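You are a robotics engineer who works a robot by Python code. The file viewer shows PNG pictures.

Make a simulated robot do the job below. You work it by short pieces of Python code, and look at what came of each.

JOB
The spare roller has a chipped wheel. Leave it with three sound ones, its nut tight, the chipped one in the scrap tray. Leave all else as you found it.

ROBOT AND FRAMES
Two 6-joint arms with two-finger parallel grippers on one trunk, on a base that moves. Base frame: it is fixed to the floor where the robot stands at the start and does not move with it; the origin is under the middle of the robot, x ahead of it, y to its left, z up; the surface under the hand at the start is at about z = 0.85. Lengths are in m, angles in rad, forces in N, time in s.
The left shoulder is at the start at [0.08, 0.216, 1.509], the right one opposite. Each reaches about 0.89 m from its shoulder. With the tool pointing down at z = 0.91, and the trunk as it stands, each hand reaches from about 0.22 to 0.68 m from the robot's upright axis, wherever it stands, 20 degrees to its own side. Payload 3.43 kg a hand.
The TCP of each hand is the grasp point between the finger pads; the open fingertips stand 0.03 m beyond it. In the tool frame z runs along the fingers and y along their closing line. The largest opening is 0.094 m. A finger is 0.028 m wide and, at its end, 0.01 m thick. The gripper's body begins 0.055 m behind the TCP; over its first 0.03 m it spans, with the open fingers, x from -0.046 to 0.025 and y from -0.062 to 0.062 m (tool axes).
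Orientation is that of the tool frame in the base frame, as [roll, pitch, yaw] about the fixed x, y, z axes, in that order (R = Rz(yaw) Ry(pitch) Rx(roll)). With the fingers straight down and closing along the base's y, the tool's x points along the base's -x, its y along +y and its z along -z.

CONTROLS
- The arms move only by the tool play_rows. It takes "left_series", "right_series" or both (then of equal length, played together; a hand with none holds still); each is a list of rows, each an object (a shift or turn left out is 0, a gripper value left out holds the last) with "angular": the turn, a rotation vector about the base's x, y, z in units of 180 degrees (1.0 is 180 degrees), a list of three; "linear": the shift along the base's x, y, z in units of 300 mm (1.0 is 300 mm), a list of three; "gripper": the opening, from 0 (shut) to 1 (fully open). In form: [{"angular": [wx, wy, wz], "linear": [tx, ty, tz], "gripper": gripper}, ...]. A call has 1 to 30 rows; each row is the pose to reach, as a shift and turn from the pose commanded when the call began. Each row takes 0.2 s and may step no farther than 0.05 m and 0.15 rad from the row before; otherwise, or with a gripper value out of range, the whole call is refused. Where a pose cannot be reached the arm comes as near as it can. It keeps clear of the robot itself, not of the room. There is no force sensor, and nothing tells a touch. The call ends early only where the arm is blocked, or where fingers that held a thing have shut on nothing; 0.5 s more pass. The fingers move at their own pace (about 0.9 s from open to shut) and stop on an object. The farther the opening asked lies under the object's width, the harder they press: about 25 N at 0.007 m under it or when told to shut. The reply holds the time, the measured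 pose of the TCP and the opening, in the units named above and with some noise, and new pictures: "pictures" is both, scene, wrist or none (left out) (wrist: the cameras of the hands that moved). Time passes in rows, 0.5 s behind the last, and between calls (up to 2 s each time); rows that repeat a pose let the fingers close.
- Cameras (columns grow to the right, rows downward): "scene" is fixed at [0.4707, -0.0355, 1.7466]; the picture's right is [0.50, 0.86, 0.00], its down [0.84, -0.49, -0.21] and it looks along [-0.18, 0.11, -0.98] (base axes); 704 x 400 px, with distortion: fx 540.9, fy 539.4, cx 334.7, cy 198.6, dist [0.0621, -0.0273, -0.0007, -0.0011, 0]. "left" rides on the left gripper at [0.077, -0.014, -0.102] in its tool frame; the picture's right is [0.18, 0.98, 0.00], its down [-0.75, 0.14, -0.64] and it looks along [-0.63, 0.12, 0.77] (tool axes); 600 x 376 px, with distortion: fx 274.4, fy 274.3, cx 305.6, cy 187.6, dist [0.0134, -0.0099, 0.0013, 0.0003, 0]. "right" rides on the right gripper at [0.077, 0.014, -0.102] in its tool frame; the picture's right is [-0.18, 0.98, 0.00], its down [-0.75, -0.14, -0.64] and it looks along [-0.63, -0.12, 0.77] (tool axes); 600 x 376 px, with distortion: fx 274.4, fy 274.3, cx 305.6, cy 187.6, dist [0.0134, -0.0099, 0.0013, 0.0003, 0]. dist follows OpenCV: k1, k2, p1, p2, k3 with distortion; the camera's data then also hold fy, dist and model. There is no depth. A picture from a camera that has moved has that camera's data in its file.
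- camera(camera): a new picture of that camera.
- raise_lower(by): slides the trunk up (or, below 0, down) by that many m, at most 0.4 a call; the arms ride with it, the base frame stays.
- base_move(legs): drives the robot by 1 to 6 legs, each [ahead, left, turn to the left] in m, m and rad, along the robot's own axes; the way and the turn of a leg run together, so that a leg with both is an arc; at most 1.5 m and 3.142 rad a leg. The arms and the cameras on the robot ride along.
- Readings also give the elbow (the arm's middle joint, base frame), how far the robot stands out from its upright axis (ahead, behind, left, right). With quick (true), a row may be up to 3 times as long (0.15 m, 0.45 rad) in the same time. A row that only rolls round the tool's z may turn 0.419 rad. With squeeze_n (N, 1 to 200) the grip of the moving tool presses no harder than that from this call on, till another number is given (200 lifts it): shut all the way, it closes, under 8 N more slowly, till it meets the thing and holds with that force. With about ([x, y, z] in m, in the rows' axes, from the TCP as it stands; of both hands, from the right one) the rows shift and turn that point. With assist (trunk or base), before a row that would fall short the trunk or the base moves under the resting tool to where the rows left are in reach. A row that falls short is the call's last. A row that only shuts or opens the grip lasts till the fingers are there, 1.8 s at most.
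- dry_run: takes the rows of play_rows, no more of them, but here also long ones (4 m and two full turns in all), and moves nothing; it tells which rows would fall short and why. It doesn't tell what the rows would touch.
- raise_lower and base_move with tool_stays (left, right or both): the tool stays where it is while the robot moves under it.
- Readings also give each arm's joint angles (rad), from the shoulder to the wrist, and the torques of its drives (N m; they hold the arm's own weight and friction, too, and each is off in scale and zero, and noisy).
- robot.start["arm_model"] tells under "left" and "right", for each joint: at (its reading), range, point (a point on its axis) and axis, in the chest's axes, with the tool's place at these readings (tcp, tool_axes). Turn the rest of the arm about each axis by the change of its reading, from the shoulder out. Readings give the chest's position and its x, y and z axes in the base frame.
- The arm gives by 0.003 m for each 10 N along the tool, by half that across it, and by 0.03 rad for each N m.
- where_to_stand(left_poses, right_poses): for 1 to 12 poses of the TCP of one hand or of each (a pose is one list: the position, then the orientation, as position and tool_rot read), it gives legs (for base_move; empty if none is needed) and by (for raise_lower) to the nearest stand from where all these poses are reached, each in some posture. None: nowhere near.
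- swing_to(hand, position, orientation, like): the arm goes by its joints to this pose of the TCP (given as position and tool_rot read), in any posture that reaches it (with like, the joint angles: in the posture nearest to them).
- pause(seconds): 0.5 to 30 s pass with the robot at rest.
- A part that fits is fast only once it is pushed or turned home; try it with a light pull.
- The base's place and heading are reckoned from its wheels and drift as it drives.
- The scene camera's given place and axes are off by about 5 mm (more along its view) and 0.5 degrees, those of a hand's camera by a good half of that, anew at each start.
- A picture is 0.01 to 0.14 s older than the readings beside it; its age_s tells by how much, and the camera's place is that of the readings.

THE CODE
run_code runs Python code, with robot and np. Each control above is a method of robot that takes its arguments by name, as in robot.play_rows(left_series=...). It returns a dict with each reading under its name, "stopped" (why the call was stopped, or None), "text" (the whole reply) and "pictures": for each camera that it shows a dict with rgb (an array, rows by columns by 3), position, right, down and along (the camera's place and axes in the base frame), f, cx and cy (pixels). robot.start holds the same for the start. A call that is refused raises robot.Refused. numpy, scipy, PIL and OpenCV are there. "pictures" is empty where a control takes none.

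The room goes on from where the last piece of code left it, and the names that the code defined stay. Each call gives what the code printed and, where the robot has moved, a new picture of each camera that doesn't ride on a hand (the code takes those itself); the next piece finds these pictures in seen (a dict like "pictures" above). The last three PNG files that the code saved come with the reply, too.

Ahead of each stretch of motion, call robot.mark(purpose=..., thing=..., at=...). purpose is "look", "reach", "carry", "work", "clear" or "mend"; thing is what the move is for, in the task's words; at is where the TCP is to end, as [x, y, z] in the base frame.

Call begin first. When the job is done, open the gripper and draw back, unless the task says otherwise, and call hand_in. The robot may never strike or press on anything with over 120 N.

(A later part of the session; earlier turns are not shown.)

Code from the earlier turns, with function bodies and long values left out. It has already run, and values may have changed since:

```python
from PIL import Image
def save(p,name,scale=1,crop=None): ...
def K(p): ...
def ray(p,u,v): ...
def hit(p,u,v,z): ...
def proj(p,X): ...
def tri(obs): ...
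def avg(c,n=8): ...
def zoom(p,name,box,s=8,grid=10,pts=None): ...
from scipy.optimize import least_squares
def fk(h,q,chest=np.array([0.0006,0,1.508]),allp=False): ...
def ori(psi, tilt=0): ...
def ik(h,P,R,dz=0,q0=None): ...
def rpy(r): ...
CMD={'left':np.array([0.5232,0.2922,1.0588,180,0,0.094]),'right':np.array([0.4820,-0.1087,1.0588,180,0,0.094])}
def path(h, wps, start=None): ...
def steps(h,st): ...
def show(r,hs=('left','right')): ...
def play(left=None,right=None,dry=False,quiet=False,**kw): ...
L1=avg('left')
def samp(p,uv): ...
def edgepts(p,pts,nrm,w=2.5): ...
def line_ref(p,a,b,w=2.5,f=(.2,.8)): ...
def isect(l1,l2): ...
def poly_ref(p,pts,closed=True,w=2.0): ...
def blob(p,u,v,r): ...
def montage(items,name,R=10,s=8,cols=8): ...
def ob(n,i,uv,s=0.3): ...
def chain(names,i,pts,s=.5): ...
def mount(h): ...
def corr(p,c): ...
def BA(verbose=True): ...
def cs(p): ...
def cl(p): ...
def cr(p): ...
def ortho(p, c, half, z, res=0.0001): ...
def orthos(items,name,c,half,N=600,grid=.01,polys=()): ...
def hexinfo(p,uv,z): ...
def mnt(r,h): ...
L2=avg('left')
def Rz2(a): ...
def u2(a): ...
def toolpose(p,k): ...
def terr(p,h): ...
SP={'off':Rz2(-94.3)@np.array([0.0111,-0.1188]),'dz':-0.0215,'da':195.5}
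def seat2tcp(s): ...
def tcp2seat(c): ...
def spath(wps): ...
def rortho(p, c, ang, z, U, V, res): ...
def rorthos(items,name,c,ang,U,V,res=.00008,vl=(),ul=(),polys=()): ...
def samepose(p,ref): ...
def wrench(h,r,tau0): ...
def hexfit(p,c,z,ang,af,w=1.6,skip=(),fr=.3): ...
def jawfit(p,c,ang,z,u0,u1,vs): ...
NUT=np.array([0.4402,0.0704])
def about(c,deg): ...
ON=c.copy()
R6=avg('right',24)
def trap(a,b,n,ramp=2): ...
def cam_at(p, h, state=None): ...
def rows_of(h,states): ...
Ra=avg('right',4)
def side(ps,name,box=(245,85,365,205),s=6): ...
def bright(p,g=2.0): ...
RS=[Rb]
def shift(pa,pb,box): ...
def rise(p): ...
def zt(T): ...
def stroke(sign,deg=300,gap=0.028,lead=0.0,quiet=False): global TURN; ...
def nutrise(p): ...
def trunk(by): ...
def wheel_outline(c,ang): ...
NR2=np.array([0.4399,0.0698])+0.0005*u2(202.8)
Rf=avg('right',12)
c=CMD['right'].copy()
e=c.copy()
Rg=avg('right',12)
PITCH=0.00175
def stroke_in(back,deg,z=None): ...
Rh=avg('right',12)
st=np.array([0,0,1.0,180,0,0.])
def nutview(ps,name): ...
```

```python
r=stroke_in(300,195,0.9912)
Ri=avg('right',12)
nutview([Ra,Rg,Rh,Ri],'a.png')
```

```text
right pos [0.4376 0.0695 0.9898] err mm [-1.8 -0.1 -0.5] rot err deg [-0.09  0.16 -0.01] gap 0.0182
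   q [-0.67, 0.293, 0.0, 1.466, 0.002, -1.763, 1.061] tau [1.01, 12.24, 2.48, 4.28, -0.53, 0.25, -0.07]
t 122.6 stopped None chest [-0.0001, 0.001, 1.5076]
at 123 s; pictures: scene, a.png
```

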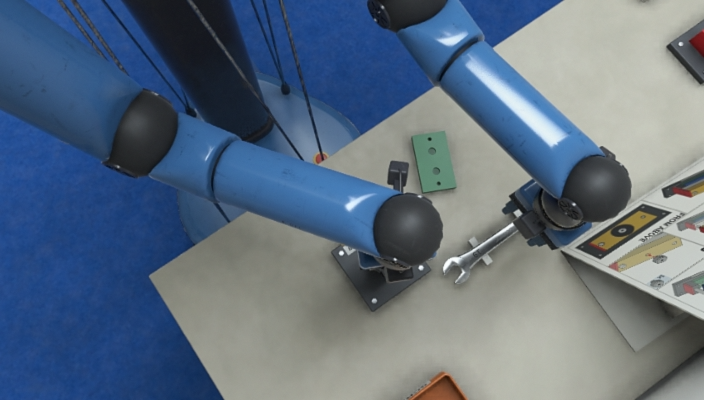

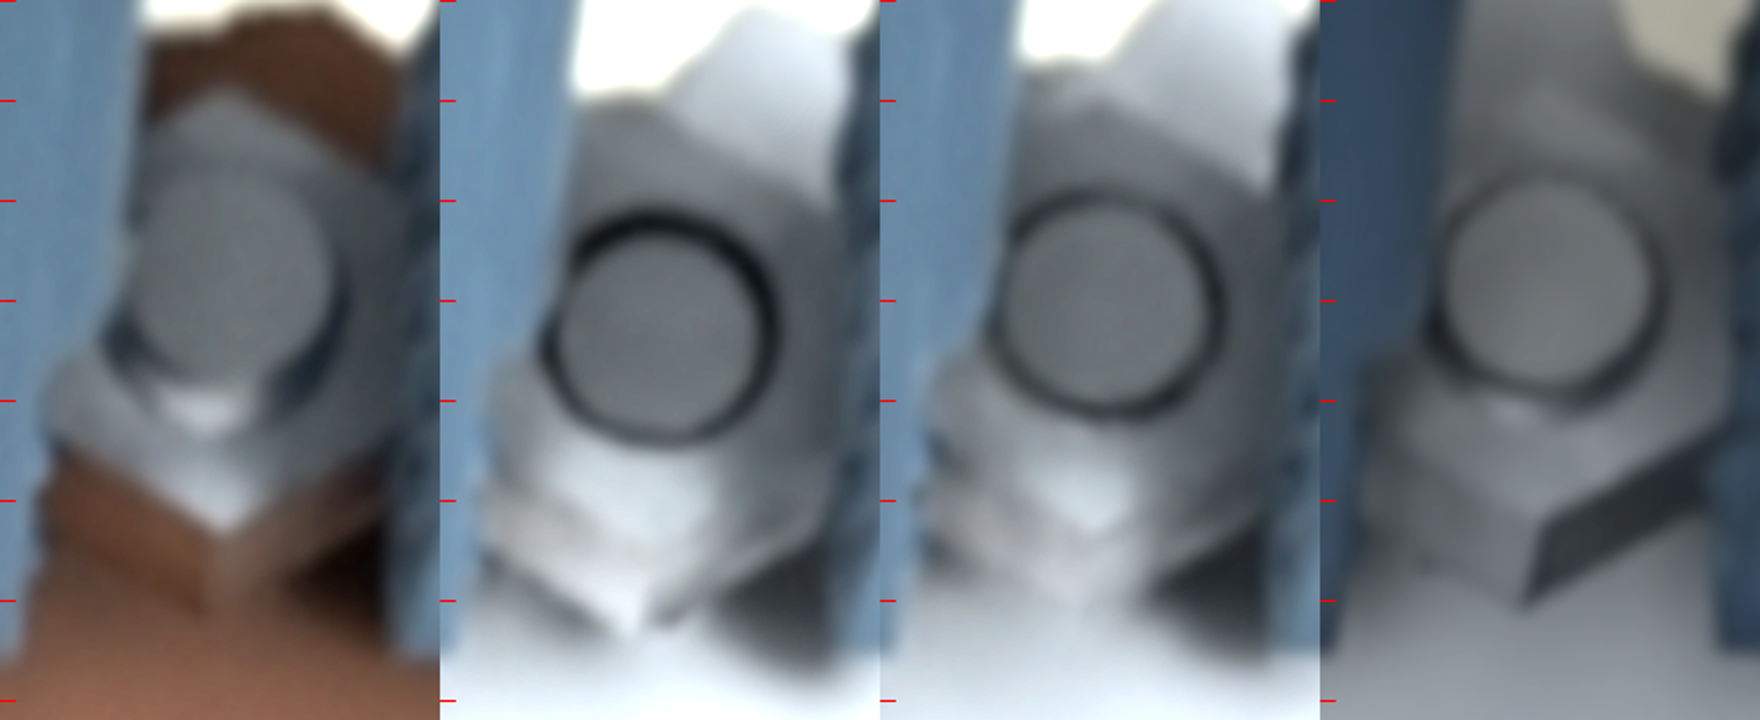

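```python
def more(deg):
    c=CMD['right'].copy();e=c.copy();e[3]-=deg;e[2]-=0.0015*deg/360
    return play(right=trap(c,e,int(np.ceil(deg/20))+1,1))
def tight(r): return r['right_joint torques'][6]>0.08 or r['right_finger_gap']>0.0187
r=more(105);Rj=avg('right',12);Rk=Rj
if not tight(r):
    PITCH=0.0015
    r=stroke_in(300,110,0.9898);Rk=avg('right',12)
nutview([Ra,Ri,Rj,Rk],'a.png')
```

```text
right pos [0.4407 0.0699 0.9889] err mm [ 1.3  0.3 -0.9] rot err deg [ 0.19 -0.03  0.08] gap 0.0182
   q [-0.67, 0.293, 0.0, 1.468, 0.003, -1.759, 2.89] tau [0.57, 10.64, 2.28, 4.11, -0.42, -0.24, -0.08]
t 124.4 stopped None chest [-0.0002, 0.0011, 1.5071]
right pos [0.4403 0.0695 0.9888] err mm [ 0.9 -0.1 -0.5] rot err deg [ 0.01  0.02 -0.14] gap 0.0182
   q [-0.67, 0.293, 0.0, 1.466, 0.0, -1.759, -0.422] tau [0.37, 10.83, 2.26, 4.48, 0.04, 0.11, -0.06]
t 130.4 stopped None chest [-0.0007, 0.0006, 1.5071]
at 130 s; pictures: scene, a.png
```

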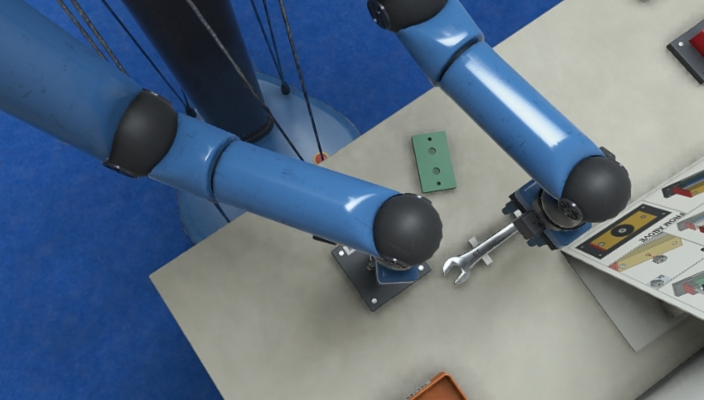

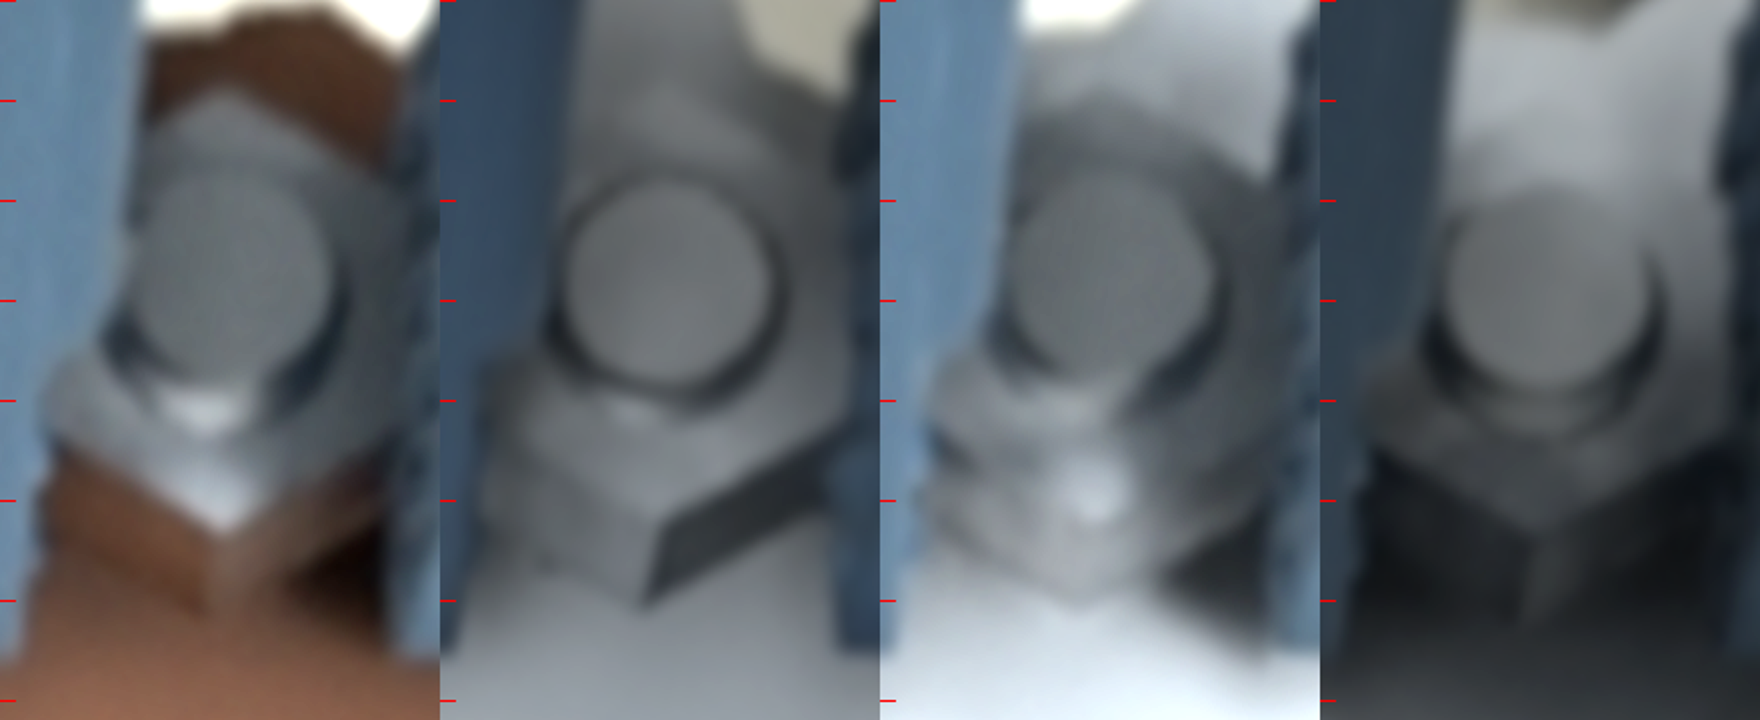

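```python
for deg in (45,45,40,22,20,18):
    r=more(deg);print(CMD['right'])
    if tight(r) or r['stopped']: break
Rl=avg('right',12);nutview([Ra,Rk,Rl],'a.png')
```

```text
right pos [0.4405 0.0695 0.9888] err mm [ 1.1 -0.1 -0.4] rot err deg [0.11 0.15 0.28] gap 0.0208
   q [-0.67, 0.293, 0.0, 1.466, 0.003, -1.759, 0.354] tau [0.95, 10.65, 2.24, 4.63, -0.09, -0.1, 0.14]
t 131.6 stopped None chest [-0.0003, 0.001, 1.5071]
[  0.4394   0.0696   0.9892 197.8      0.       0.01  ]
at 132 s; pictures: scene, a.png
```

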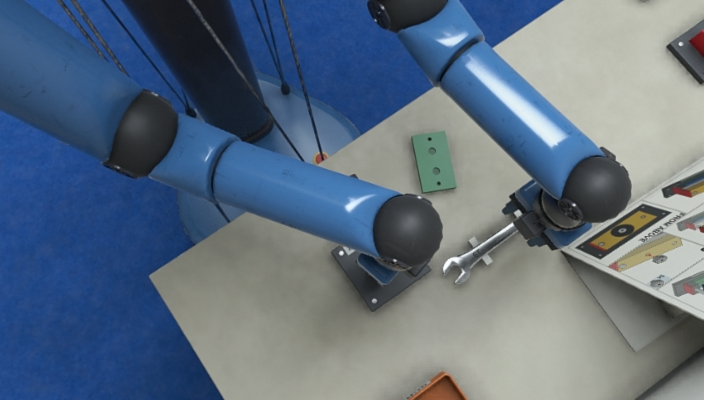

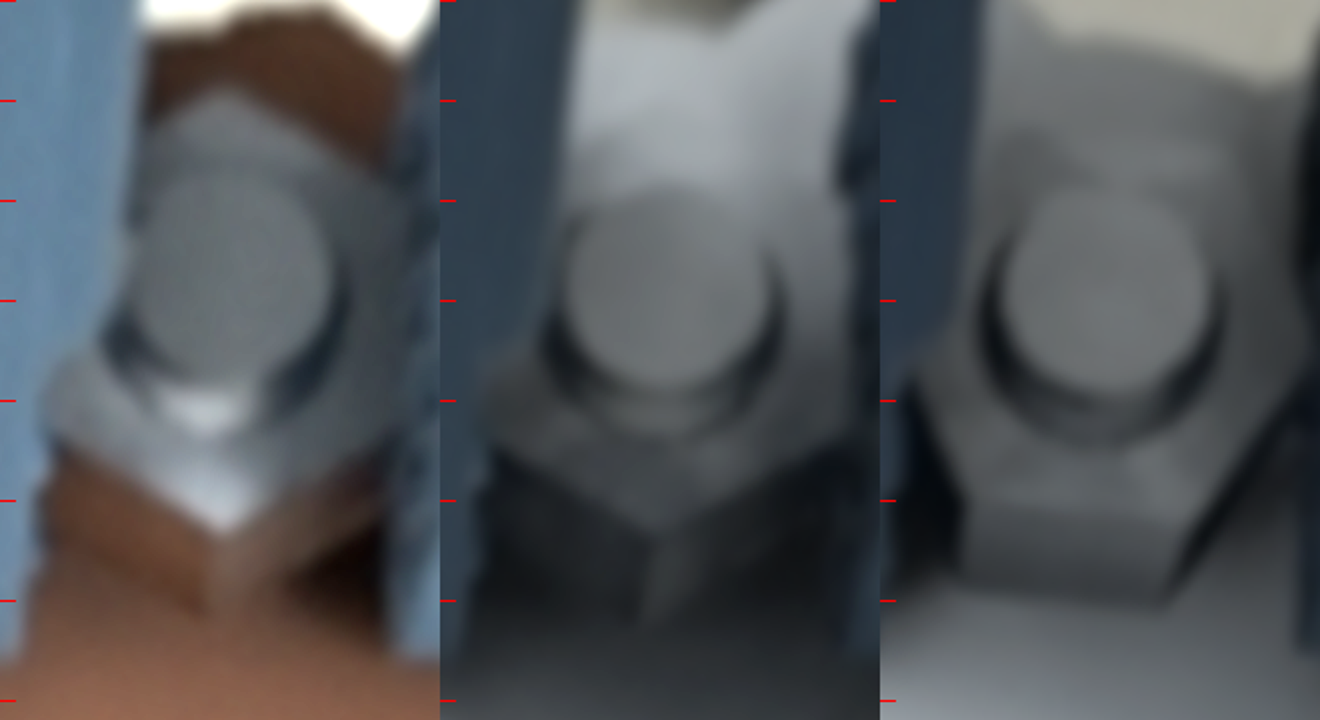

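```python
robot.mark(purpose='clear',thing='nut',at=[0.397,0.002,1.02])
c=CMD['right'].copy();c[5]=0.034
rr=[c]+path('right',[([None,None,1.012,200,0,0.05],3),([0.397,0.002,1.02,242,10,0.094],8)],start=c);print(steps('right',rr))
r=play(right=rr)
Rm=avg('right',24);Cm=cam_at(Rm,'right');S12=avg('scene',16)
print(hexfit(Cm,NUT,.9664,43,.019),hexfit(cs(S12),NUT,.9664,43,.0195),hexfit(cam_at(Rl,'right',c),NUT,.9664,43,.019,w=2.5,skip=(1,4)))
def hexpoly(c,a,af=.019): return [np.array(c[:2])+af/3**.5*u2(a+60*k) for k in range(7)]
rorthos([(cs(S12),.9664),(Cm,.9664)],'a.png',NUT,103,(-.03,.03),(-.03,.03),vl=(-.0095,0,.0095),ul=(0,))
Ll=avg('left',12);Cl=cam_at(Ll,'left')
rorthos([(cam_at(L1,'left',np.array([0.499,0.275,0.945,94,0,0])),.864),(Cl,.864)],'b.png',(0.5036,0.2825),94.3,(-.14,.05),(-.035,.035),res=.0002,vl=(-.009,0,.009),ul=(0,-.1))
zoom(Rm,'c.png',(260,90,380,230),7)
```

```text
(np.float64(0.014698075494667437), 0.1349702397021851)
right pos [0.3988 0.0015 1.0188] err mm [ 1.8 -0.5 -1.2] rot err deg [ 0.16 -0.12  0.14] gap 0.0929
   q [-0.552, 0.014, 0.0, 1.909, 0.091, -1.768, -0.508] tau [-0.42, 7.58, 2.2, 4.51, 0.07, 0.22, -0.03]
t 134.9 stopped None chest [-0.0004, 0.0007, 1.5071]
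(array([ 0.4384,  0.0705, 43.5618,  0.0188]), 0.182) (array([ 0.4403,  0.0701, 33.9373,  0.0123]), 0.56) (array([ 0.4388,  0.0692, 43.8403,  0.0185]), 0.366)
at 135 s; pictures: scene, a.png, b.png, c.png
```

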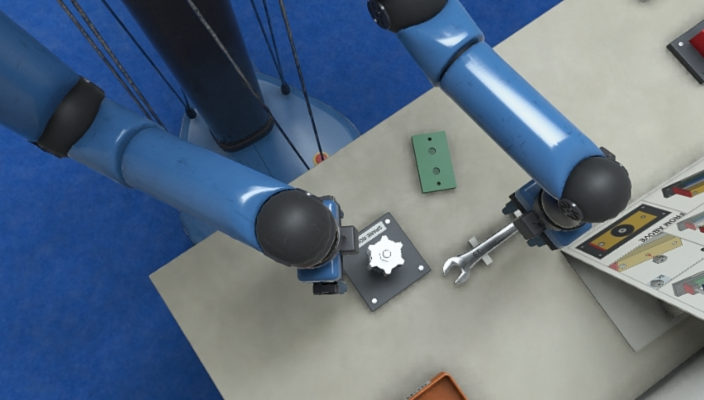

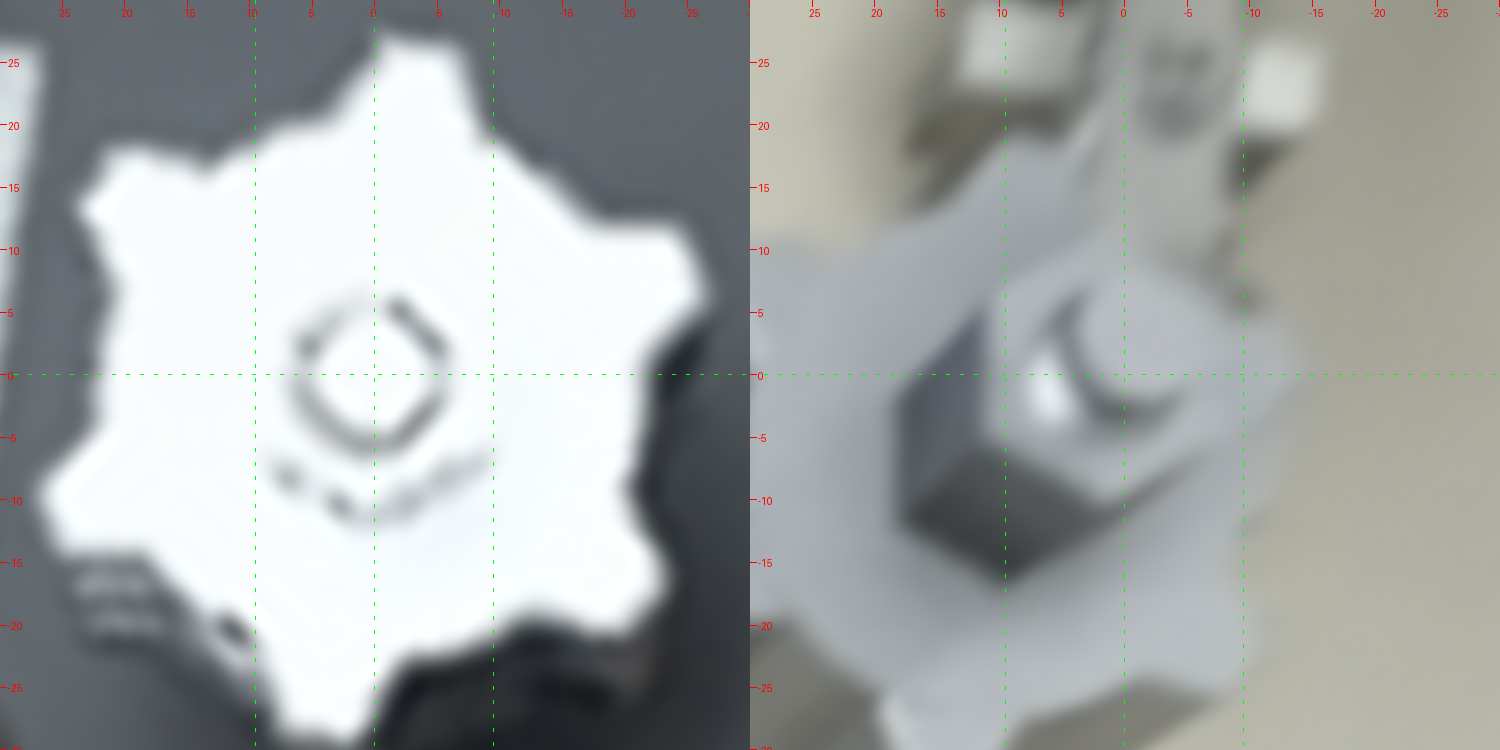

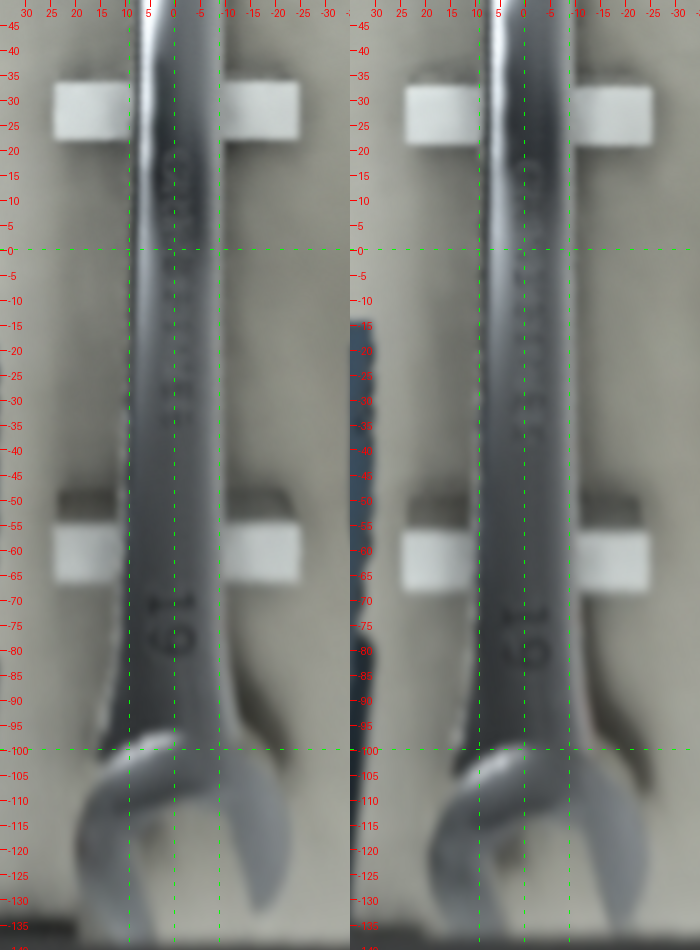

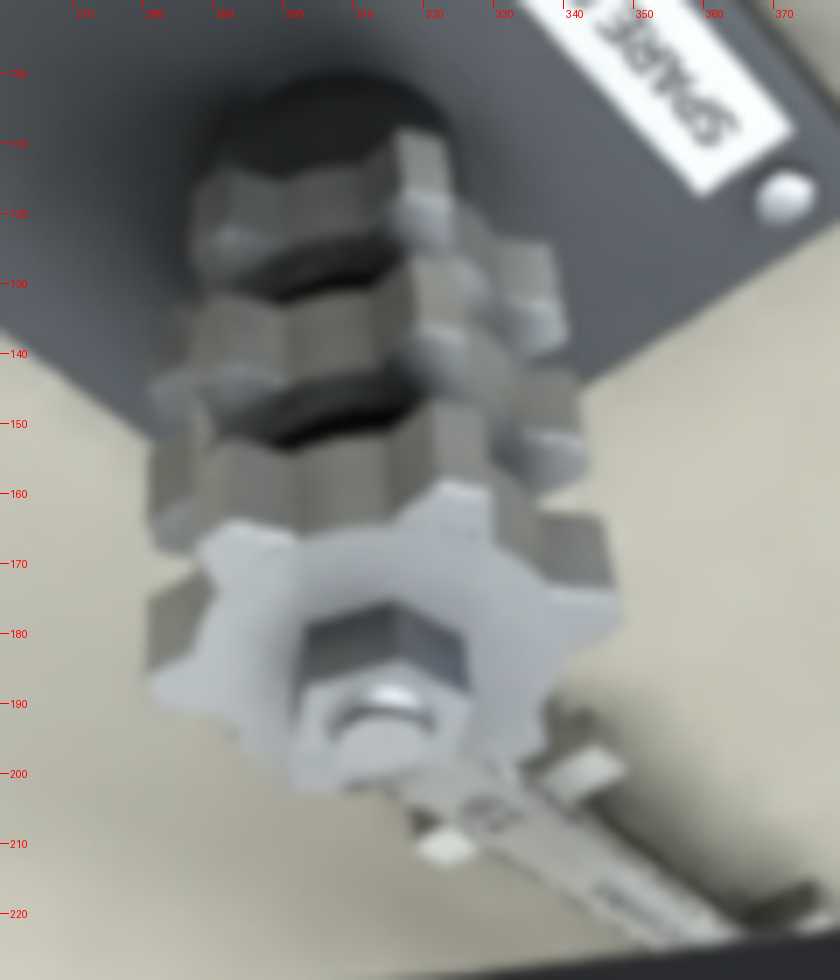

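```python
robot.mark(purpose='reach',thing='spanner',at=[0.504,0.280,0.886])
l=path('left',[([0.5041,0.2800,0.8858,94.3,0,0.034],6)]);l+=[np.r_[l[-1][:5],0.0]]
r=play(l);GRASP2=CMD['left'].copy()
Lm=avg('left',4)
print(SP,Rz2(-ON[3])@(NUT-ON[:2]),ON)
SP['off']=Rz2(-ON[3])@(NUT-ON[:2])
if 0.017<r['left_finger_gap']<0.021:
    JD=283.5;pre=NUT-0.029*u2(JD);s0=tcp2seat(CMD['left'])
    l=spath([([s0[0],s0[1],0.89,s0[3],0,0],3),([0.478,0.14,0.972,286,0,0],6),([pre[0],pre[1],0.9645,JD,0,0],6)]);print(steps('left',l))
    robot.mark(purpose='carry',thing='spanner',at=[float(x) for x in l[-1][:3]])
    r=play(l);TAU1=r['left_joint torques']
    Ln=avg('left',4);S13=avg('scene',16);Rn=avg('right',24)
    def regR(p):
        q=cam_at(p,'right');q['position']=q['position']+np.r_[.4399-.4384,.0702-.0705,0];return q
    NS=np.array([.4399,.0702])
    rorthos([(cs(S13),.9664),(regR(Rn),.9664)],'a.png',NS,JD-180,(-.016,.056),(-.028,.028),vl=(-.0095,0,.0095),ul=(0,))
    side([L2,Lm,Ln],'b.png',(240,0,380,240),4)
```

```text
left pos [0.5038 0.2806 0.8855] err mm [-0.3  0.6 -0.3] rot err deg [-0.08  0.26 -0.16] gap 0.0195
   q [0.154, 0.229, 0.0, 1.232, 0.002, -1.464, -1.651] tau [-0.59, 14.25, -0.47, 6.12, 0.06, 0.25, 0.15]
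t 137.3 stopped None chest [-0.0005, 0.0007, 1.5071]
{'off': array([-0.1193, -0.0022]), 'dz': -0.0215, 'da': 195.5} [-0.1173 -0.003 ] [ 0.5152  0.1606  0.9838 48.8     0.      0.    ]
(np.float64(0.01951997088728708), 0.014748083482386204)
left pos [0.4331 0.217  0.9865] err mm [-1.5  1.1  0.5] rot err deg [0.12 0.09 0.24] gap 0.0195
   q [0.0, 0.002, 0.0, 1.831, -0.003, -1.834, -1.604] tau [0.0, 10.07, -0.56, 7.02, 0.13, 0.28, 0.16]
t 140.7 stopped None chest [-0.0003, 0.0007, 1.5071]
at 141 s; pictures: scene, a.png, b.png
```

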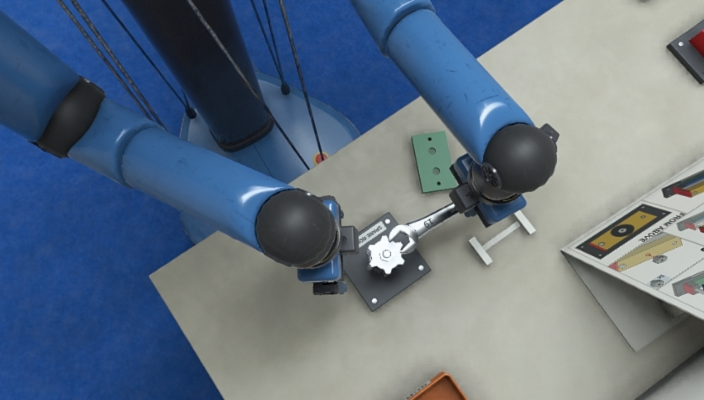

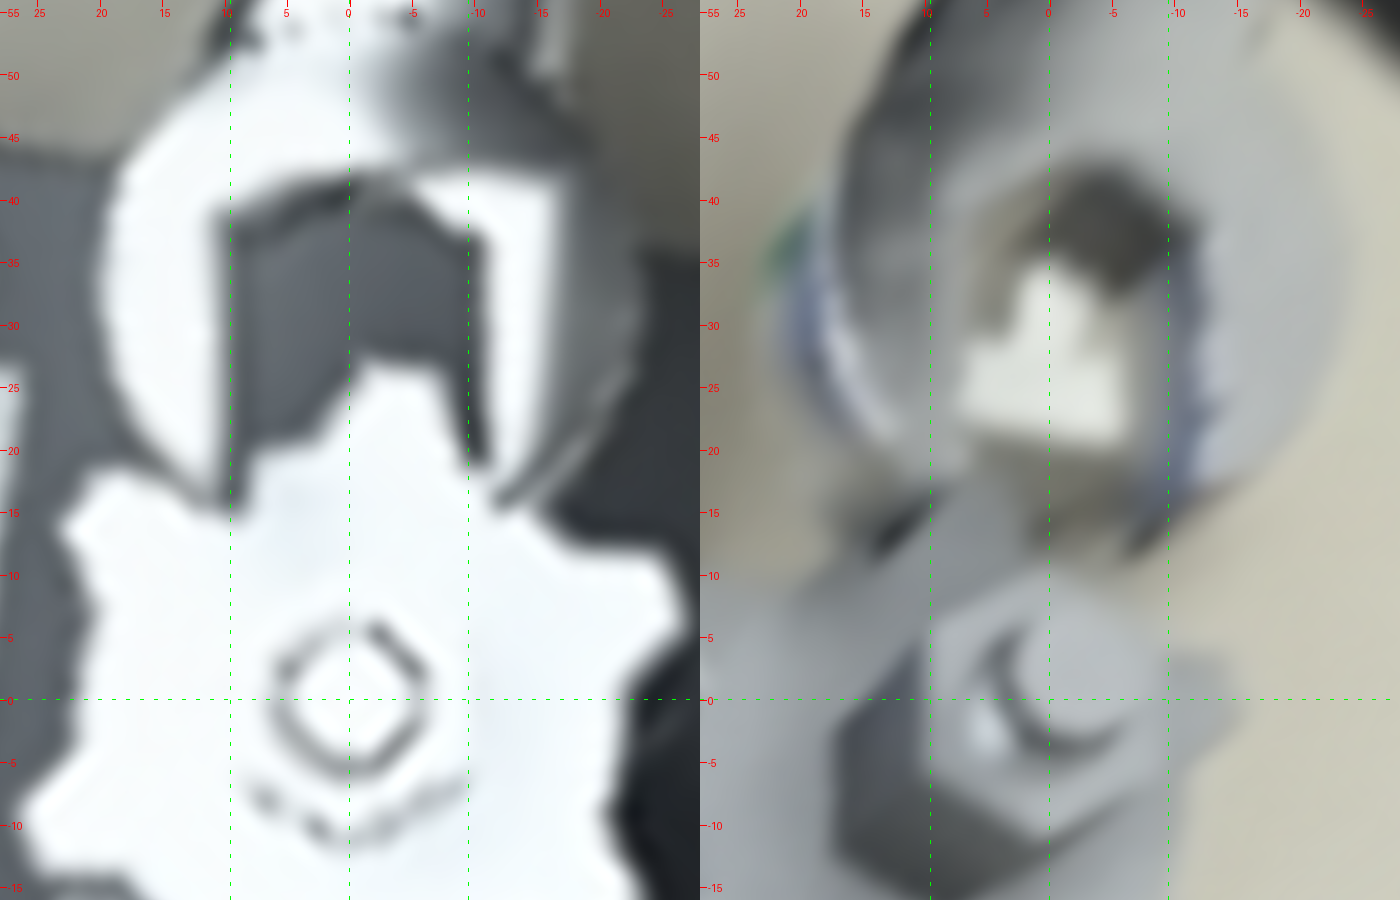

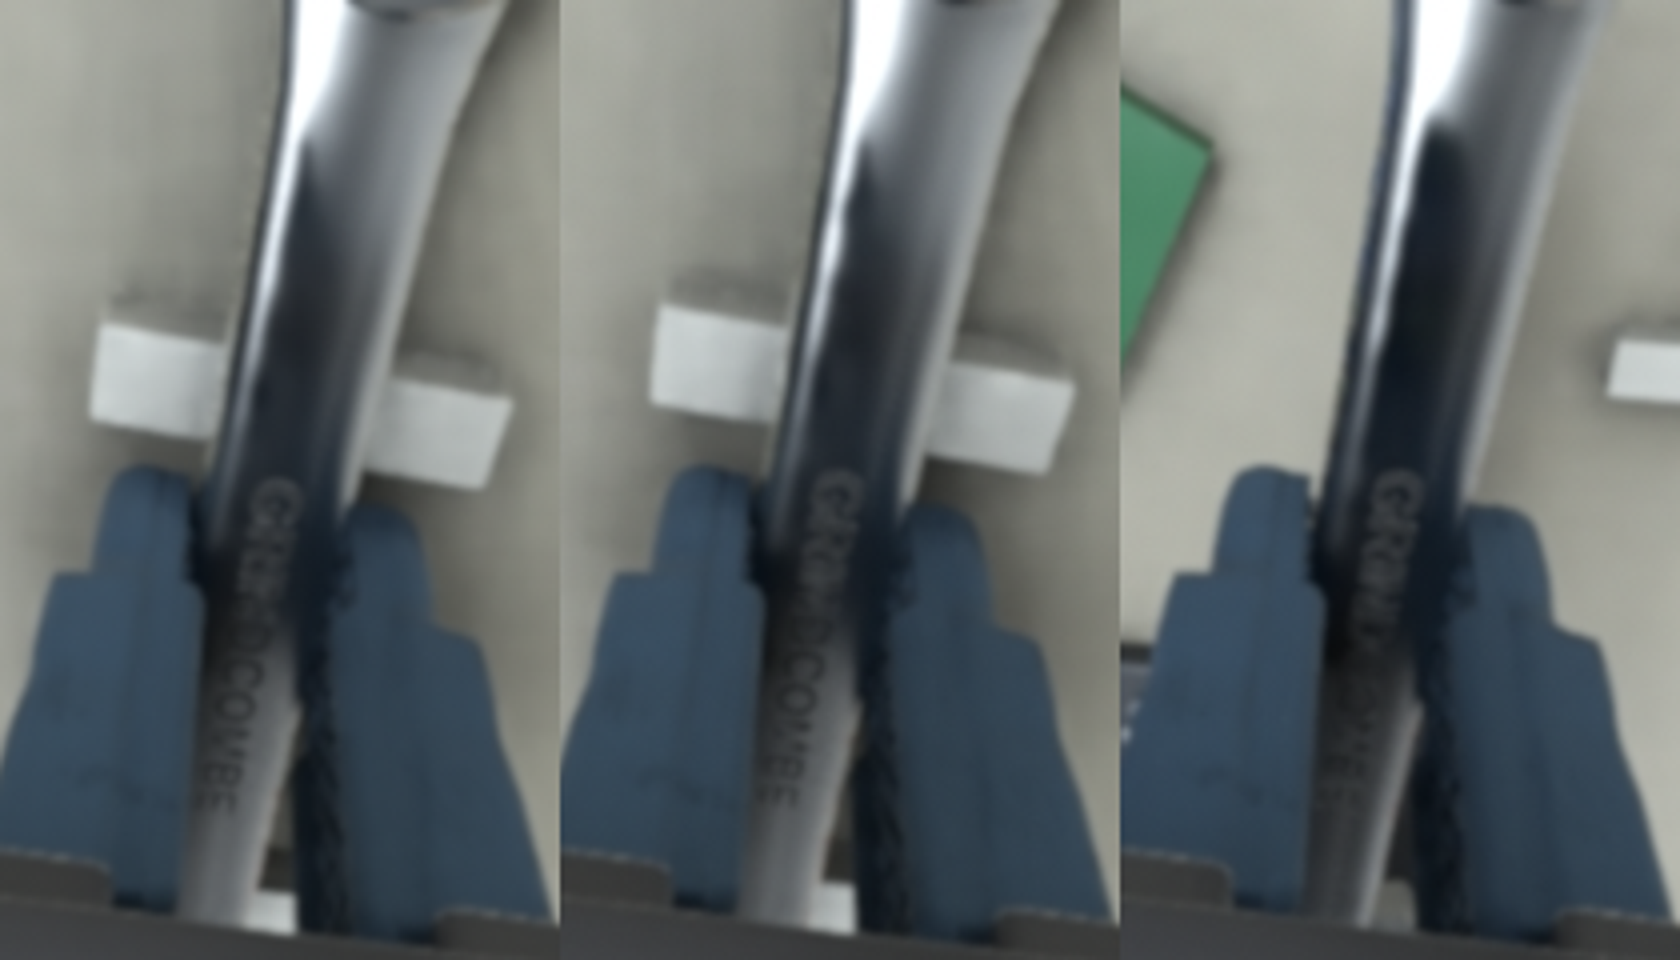

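```python
s0=tcp2seat(CMD['left']);o=s0[:2]+0.0014*u2(JD-90)
a=o+0.005*u2(JD);b=o+0.0235*u2(JD);e=o+0.0298*u2(JD);z=s0[2]-.0022
robot.mark(purpose='work',thing='nut',at=[float(x) for x in seat2tcp(np.array([e[0],e[1],z,JD,0,0]))[:3]])
r=play(spath([([a[0],a[1],z,JD,0,0],2),([b[0],b[1],z,JD,0,0],5)]))
if abs(r['left_joint torques'][0])<1.8:
    r=play(spath([([e[0],e[1],z,JD,0,0],3)]))
S14=avg('scene',8);Ro=avg('right',16)
rorthos([(cs(S14),.9664),(regR(Ro),.9664)],'a.png',NS,JD-180,(-.03,.036),(-.028,.028),vl=(-.0095,0,.0095),ul=(0,))
```

```text
left pos [0.4375 0.1977 0.9828] err mm [-1.2  5.  -1. ] rot err deg [ 0.68 -0.11  0.12] gap 0.0195
   q [-0.063, 0.01, 0.0, 1.813, -0.014, -1.822, -1.546] tau [-4.82, 10.82, 0.0, 6.21, 2.55, 0.29, 0.31]
t 142.5 stopped None chest [-0.0001, 0.0029, 1.5079]
at 142 s; pictures: scene, a.png
```

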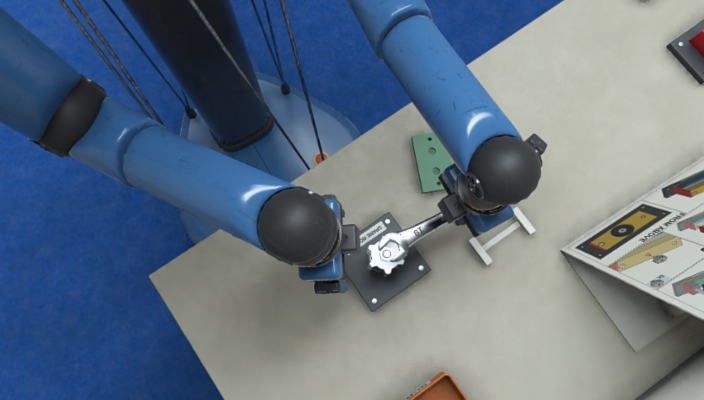

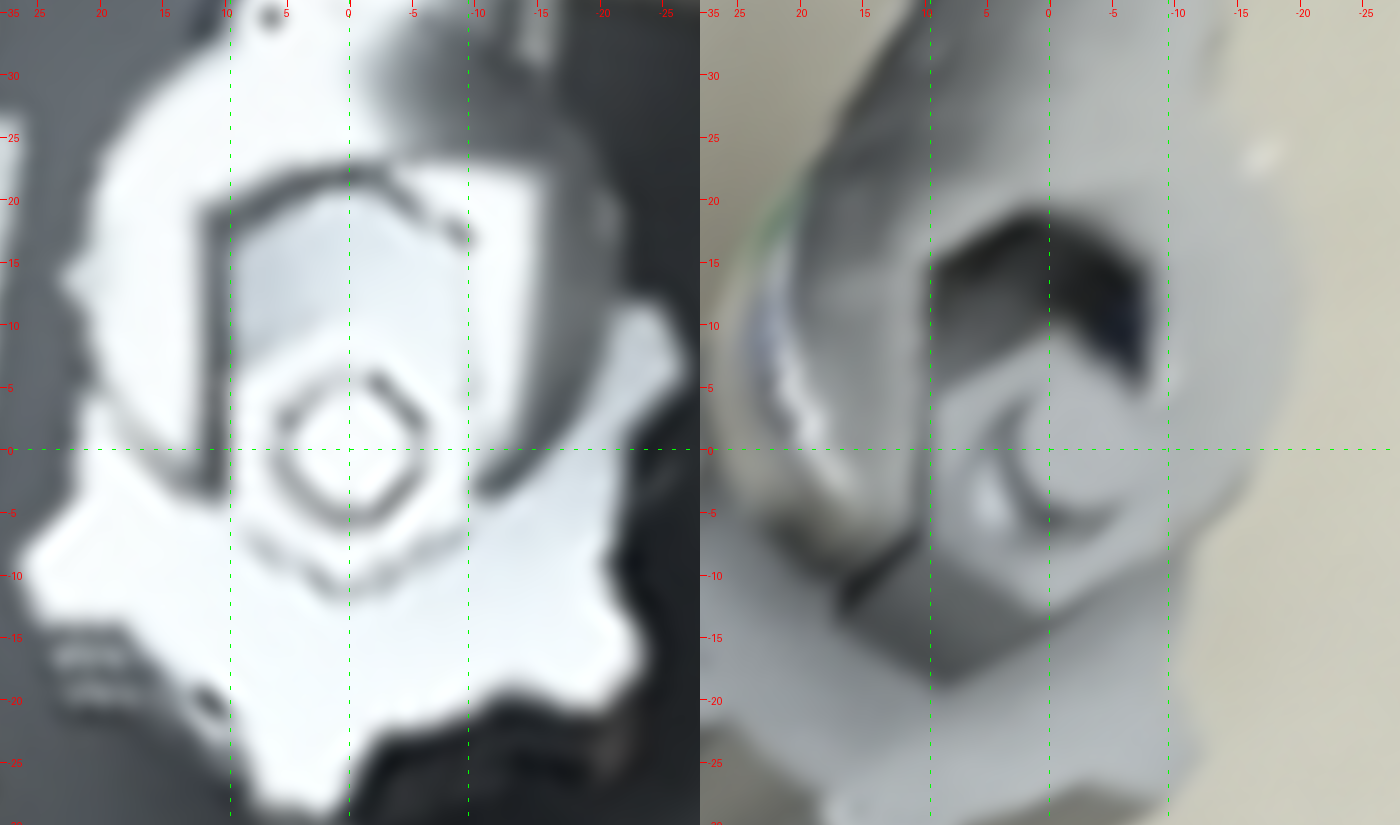

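```python
o=o+0.0004*u2(JD-90)
a=o+0.0178*u2(JD);b=o+0.0235*u2(JD);e=o+0.0298*u2(JD)
robot.mark(purpose='mend',thing='spanner on the nut',at=[float(x) for x in seat2tcp(np.array([e[0],e[1],z,JD,0,0]))[:3]])
r=play(spath([([a[0],a[1],z,JD,0,0],3),([b[0],b[1],z,JD,0,0],4)]))
if abs(r['left_joint torques'][0])<1.8:
    r=play(spath([([e[0],e[1],z,JD,0,0],3)]))
S14=avg('scene',8);Ro=avg('right',16)
rorthos([(cs(S14),.9664),(regR(Ro),.9664)],'a.png',NS,JD-180,(-.03,.036),(-.028,.028),vl=(-.0095,0,.0095),ul=(0,))
```

```text
left pos [0.4371 0.1973 0.9827] err mm [-1.2  4.7 -1.1] rot err deg [ 0.22 -0.33  0.06] gap 0.0195
   q [-0.059, 0.007, 0.0, 1.817, -0.005, -1.819, -1.546] tau [-3.43, 10.08, -0.18, 6.86, 1.59, -0.1, 0.16]
t 144.0 stopped None chest [0.0004, 0.0005, 1.5068]
at 144 s; pictures: scene, a.png
```

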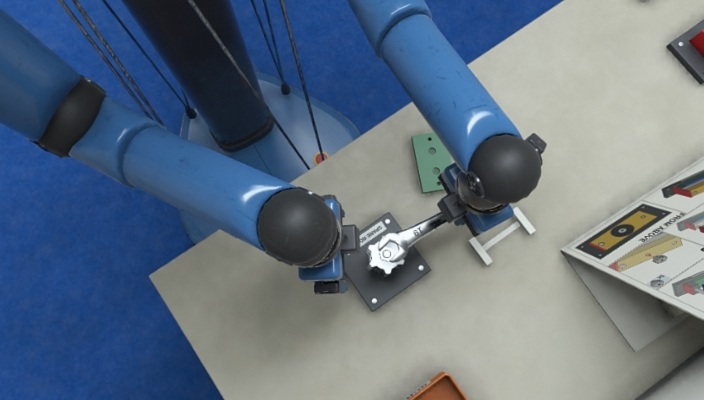

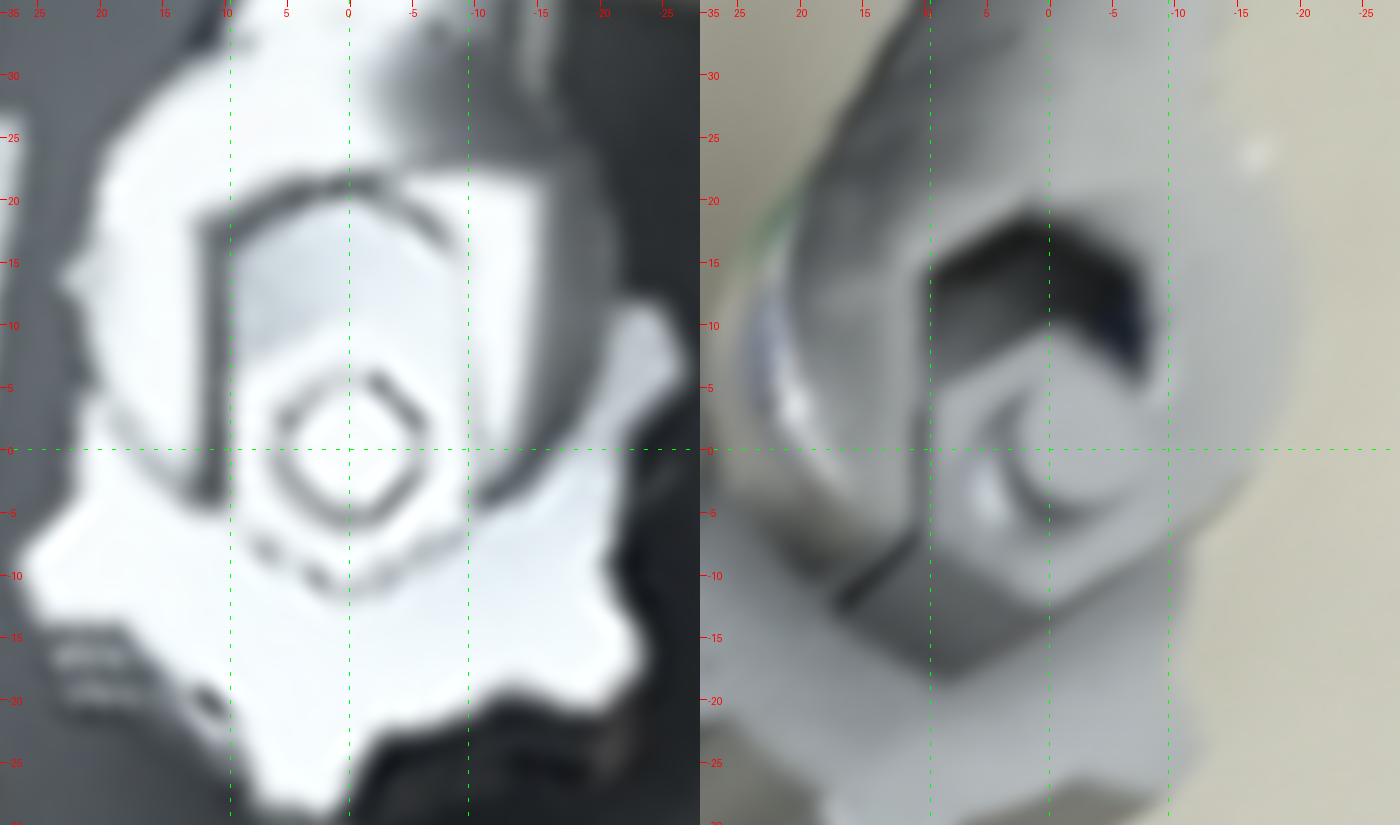

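```python
def prismfit(p,c,ang,edges,w=1.6,name=None,box=None,zt=.9664,H=.0102):
    x=np.array([c[0],c[1],ang,.019,H])
    def V(x,k,top): return np.r_[x[:2]+x[3]/3**.5*u2(x[2]+60*k),zt-(0 if top else x[4])]
    for it in range(4):
        E=[]
        for a,b in edges:
            A,B=proj(p,[V(x,*a),V(x,*b)]);d=(B-A)/np.linalg.norm(B-A)
            e,m=edgepts(p,A+np.linspace(.25,.75,9)[:,None]*(B-A),np.tile([-d[1],d[0]],(9,1)),w);E.append(e)
        def f(x):
            o=[]
            for (a,b),e in zip(edges,E):
                A,B=proj(p,[V(x,*a),V(x,*b)]);d=(B-A)/np.linalg.norm(B-A);o+=list((e-A)@[-d[1],d[0]])
            return np.r_[o,(x[3]-.019)/.0003,(x[4]-H)/.001]
        s=least_squares(f,x,x_scale=[.001,.001,1,.001,.001],loss='soft_l1',f_scale=.3);x=s.x
    if name: zoom(p,name,box,16,pts=np.vstack([proj(p,np.linspace(V(x,*a),V(x,*b),7)) for a,b in edges]))
    return x,np.sqrt(np.mean(s.fun**2))
ed=[((2,1),(3,1)),((3,1),(4,1)),((2,0),(3,0)),((3,0),(4,0)),((2,0),(2,1)),((3,0),(3,1)),((4,0),(4,1))]
print(prismfit(Cm,(.4384,.0705),43.5,ed,name='a.png',box=(290,165,340,210)))
print(prismfit(Cm,(.4384,.0705),43.5,ed[:4]))
Cl2=cam_at(bright(Rl,1.8),'right',np.array([NR2[0],NR2[1],.9892,198.0,0,0]))
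ed2=[((1,1),(2,1)),((2,1),(3,1)),((3,1),(4,1)),((2,0),(3,0)),((2,0),(2,1)),((3,0),(3,1)),((3,0),(4,0))]
print(prismfit(Cl2,(.4388,.0692),43.5,ed2,w=2,name='b.png',box=(272,112,332,172)))
print(prismfit(cr(R6),(.4391,.0699),53.2,ed))
```

```text
(array([ 0.4388,  0.0706, 43.0083,  0.0193,  0.0093]), np.float64(0.31392456540832503))
(array([ 0.4385,  0.0706, 42.3833,  0.019 ,  0.0094]), np.float64(0.15136389370855258))
(array([ 0.4391,  0.0696, 41.8463,  0.0192,  0.0093]), np.float64(0.423538169129034))
(array([ 0.4398,  0.0695, 50.0529,  0.0197,  0.0109]), np.float64(0.5717140728877359))
at 144 s; pictures: a.png, b.png
```

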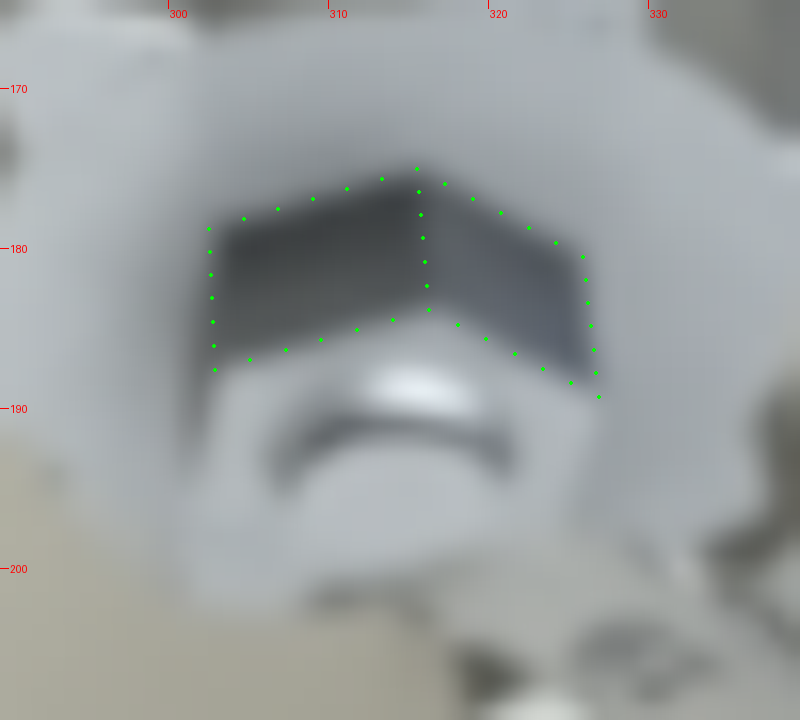

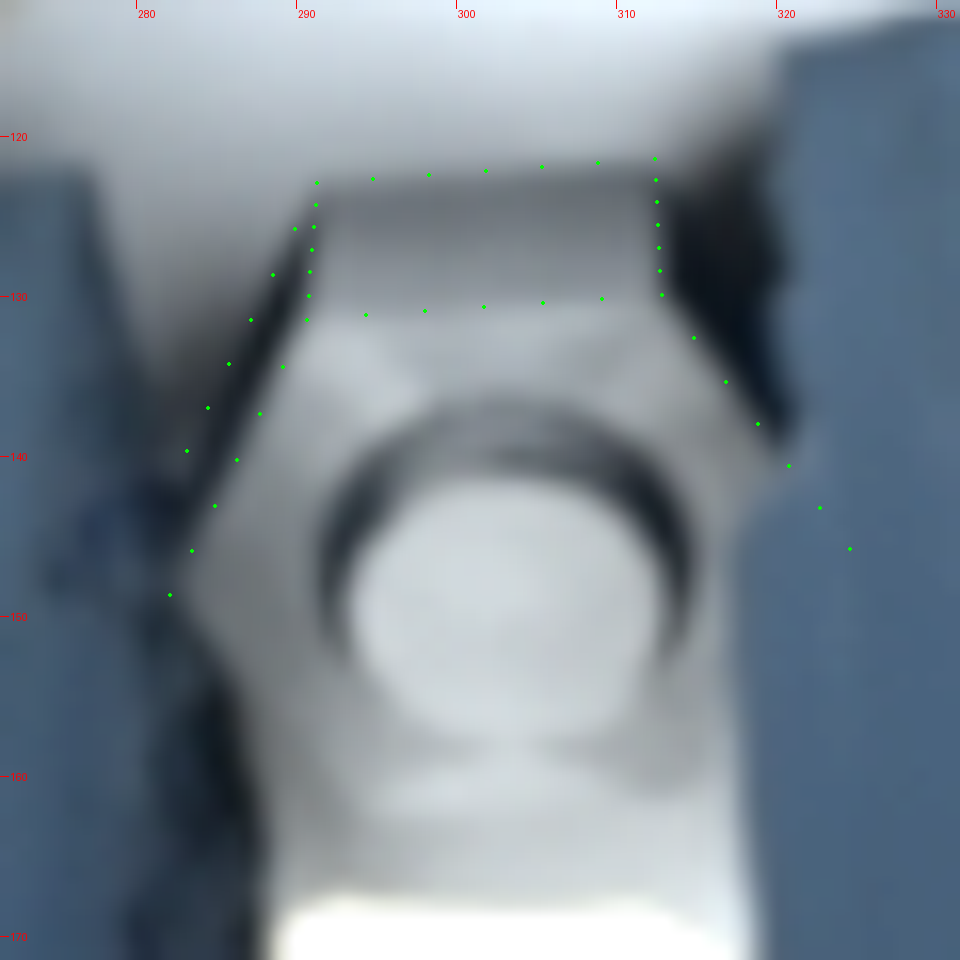

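```python
e=e-0.0001*u2(JD-90);JD=281.8
a=e-0.0105*u2(JD);b=e-0.005*u2(JD)
r=play(spath([([a[0],a[1],z,JD,0,0],3),([b[0],b[1],z,JD,0,0],4)]))
if abs(r['left_joint torques'][0])<1.8:
    r=play(spath([([e[0],e[1],z,JD,0,0],3)]))
S14=avg('scene',8);Ro=avg('right',16)
rorthos([(cs(S14),.9664),(regR(Ro),.9664)],'a.png',NS,JD-180,(-.03,.036),(-.028,.028),vl=(-.0095,0,.0095),ul=(0,))
```

```text
left pos [0.4418 0.1923 0.9838] err mm [-0.5  0.9  0. ] rot err deg [0.12 0.03 0.22] gap 0.0195
   q [-0.066, 0.021, 0.0, 1.799, -0.002, -1.82, -1.566] tau [-1.38, 10.41, -0.28, 6.16, 0.11, -0.12, -0.06]
t 145.6 stopped None chest [0.0009, -0.0006, 1.5079]
left pos [0.4435 0.1871 0.9835] err mm [ 0.1  0.6 -0.3] rot err deg [0.12 0.03 0.16] gap 0.0195
   q [-0.079, 0.026, 0.0, 1.794, -0.002, -1.82, -1.555] tau [-1.84, 11.21, -0.35, 6.61, 0.53, -0.05, -0.02]
t 146.4 stopped None chest [0.0008, -0.0006, 1.5079]
at 146 s; pictures: scene, a.png
```

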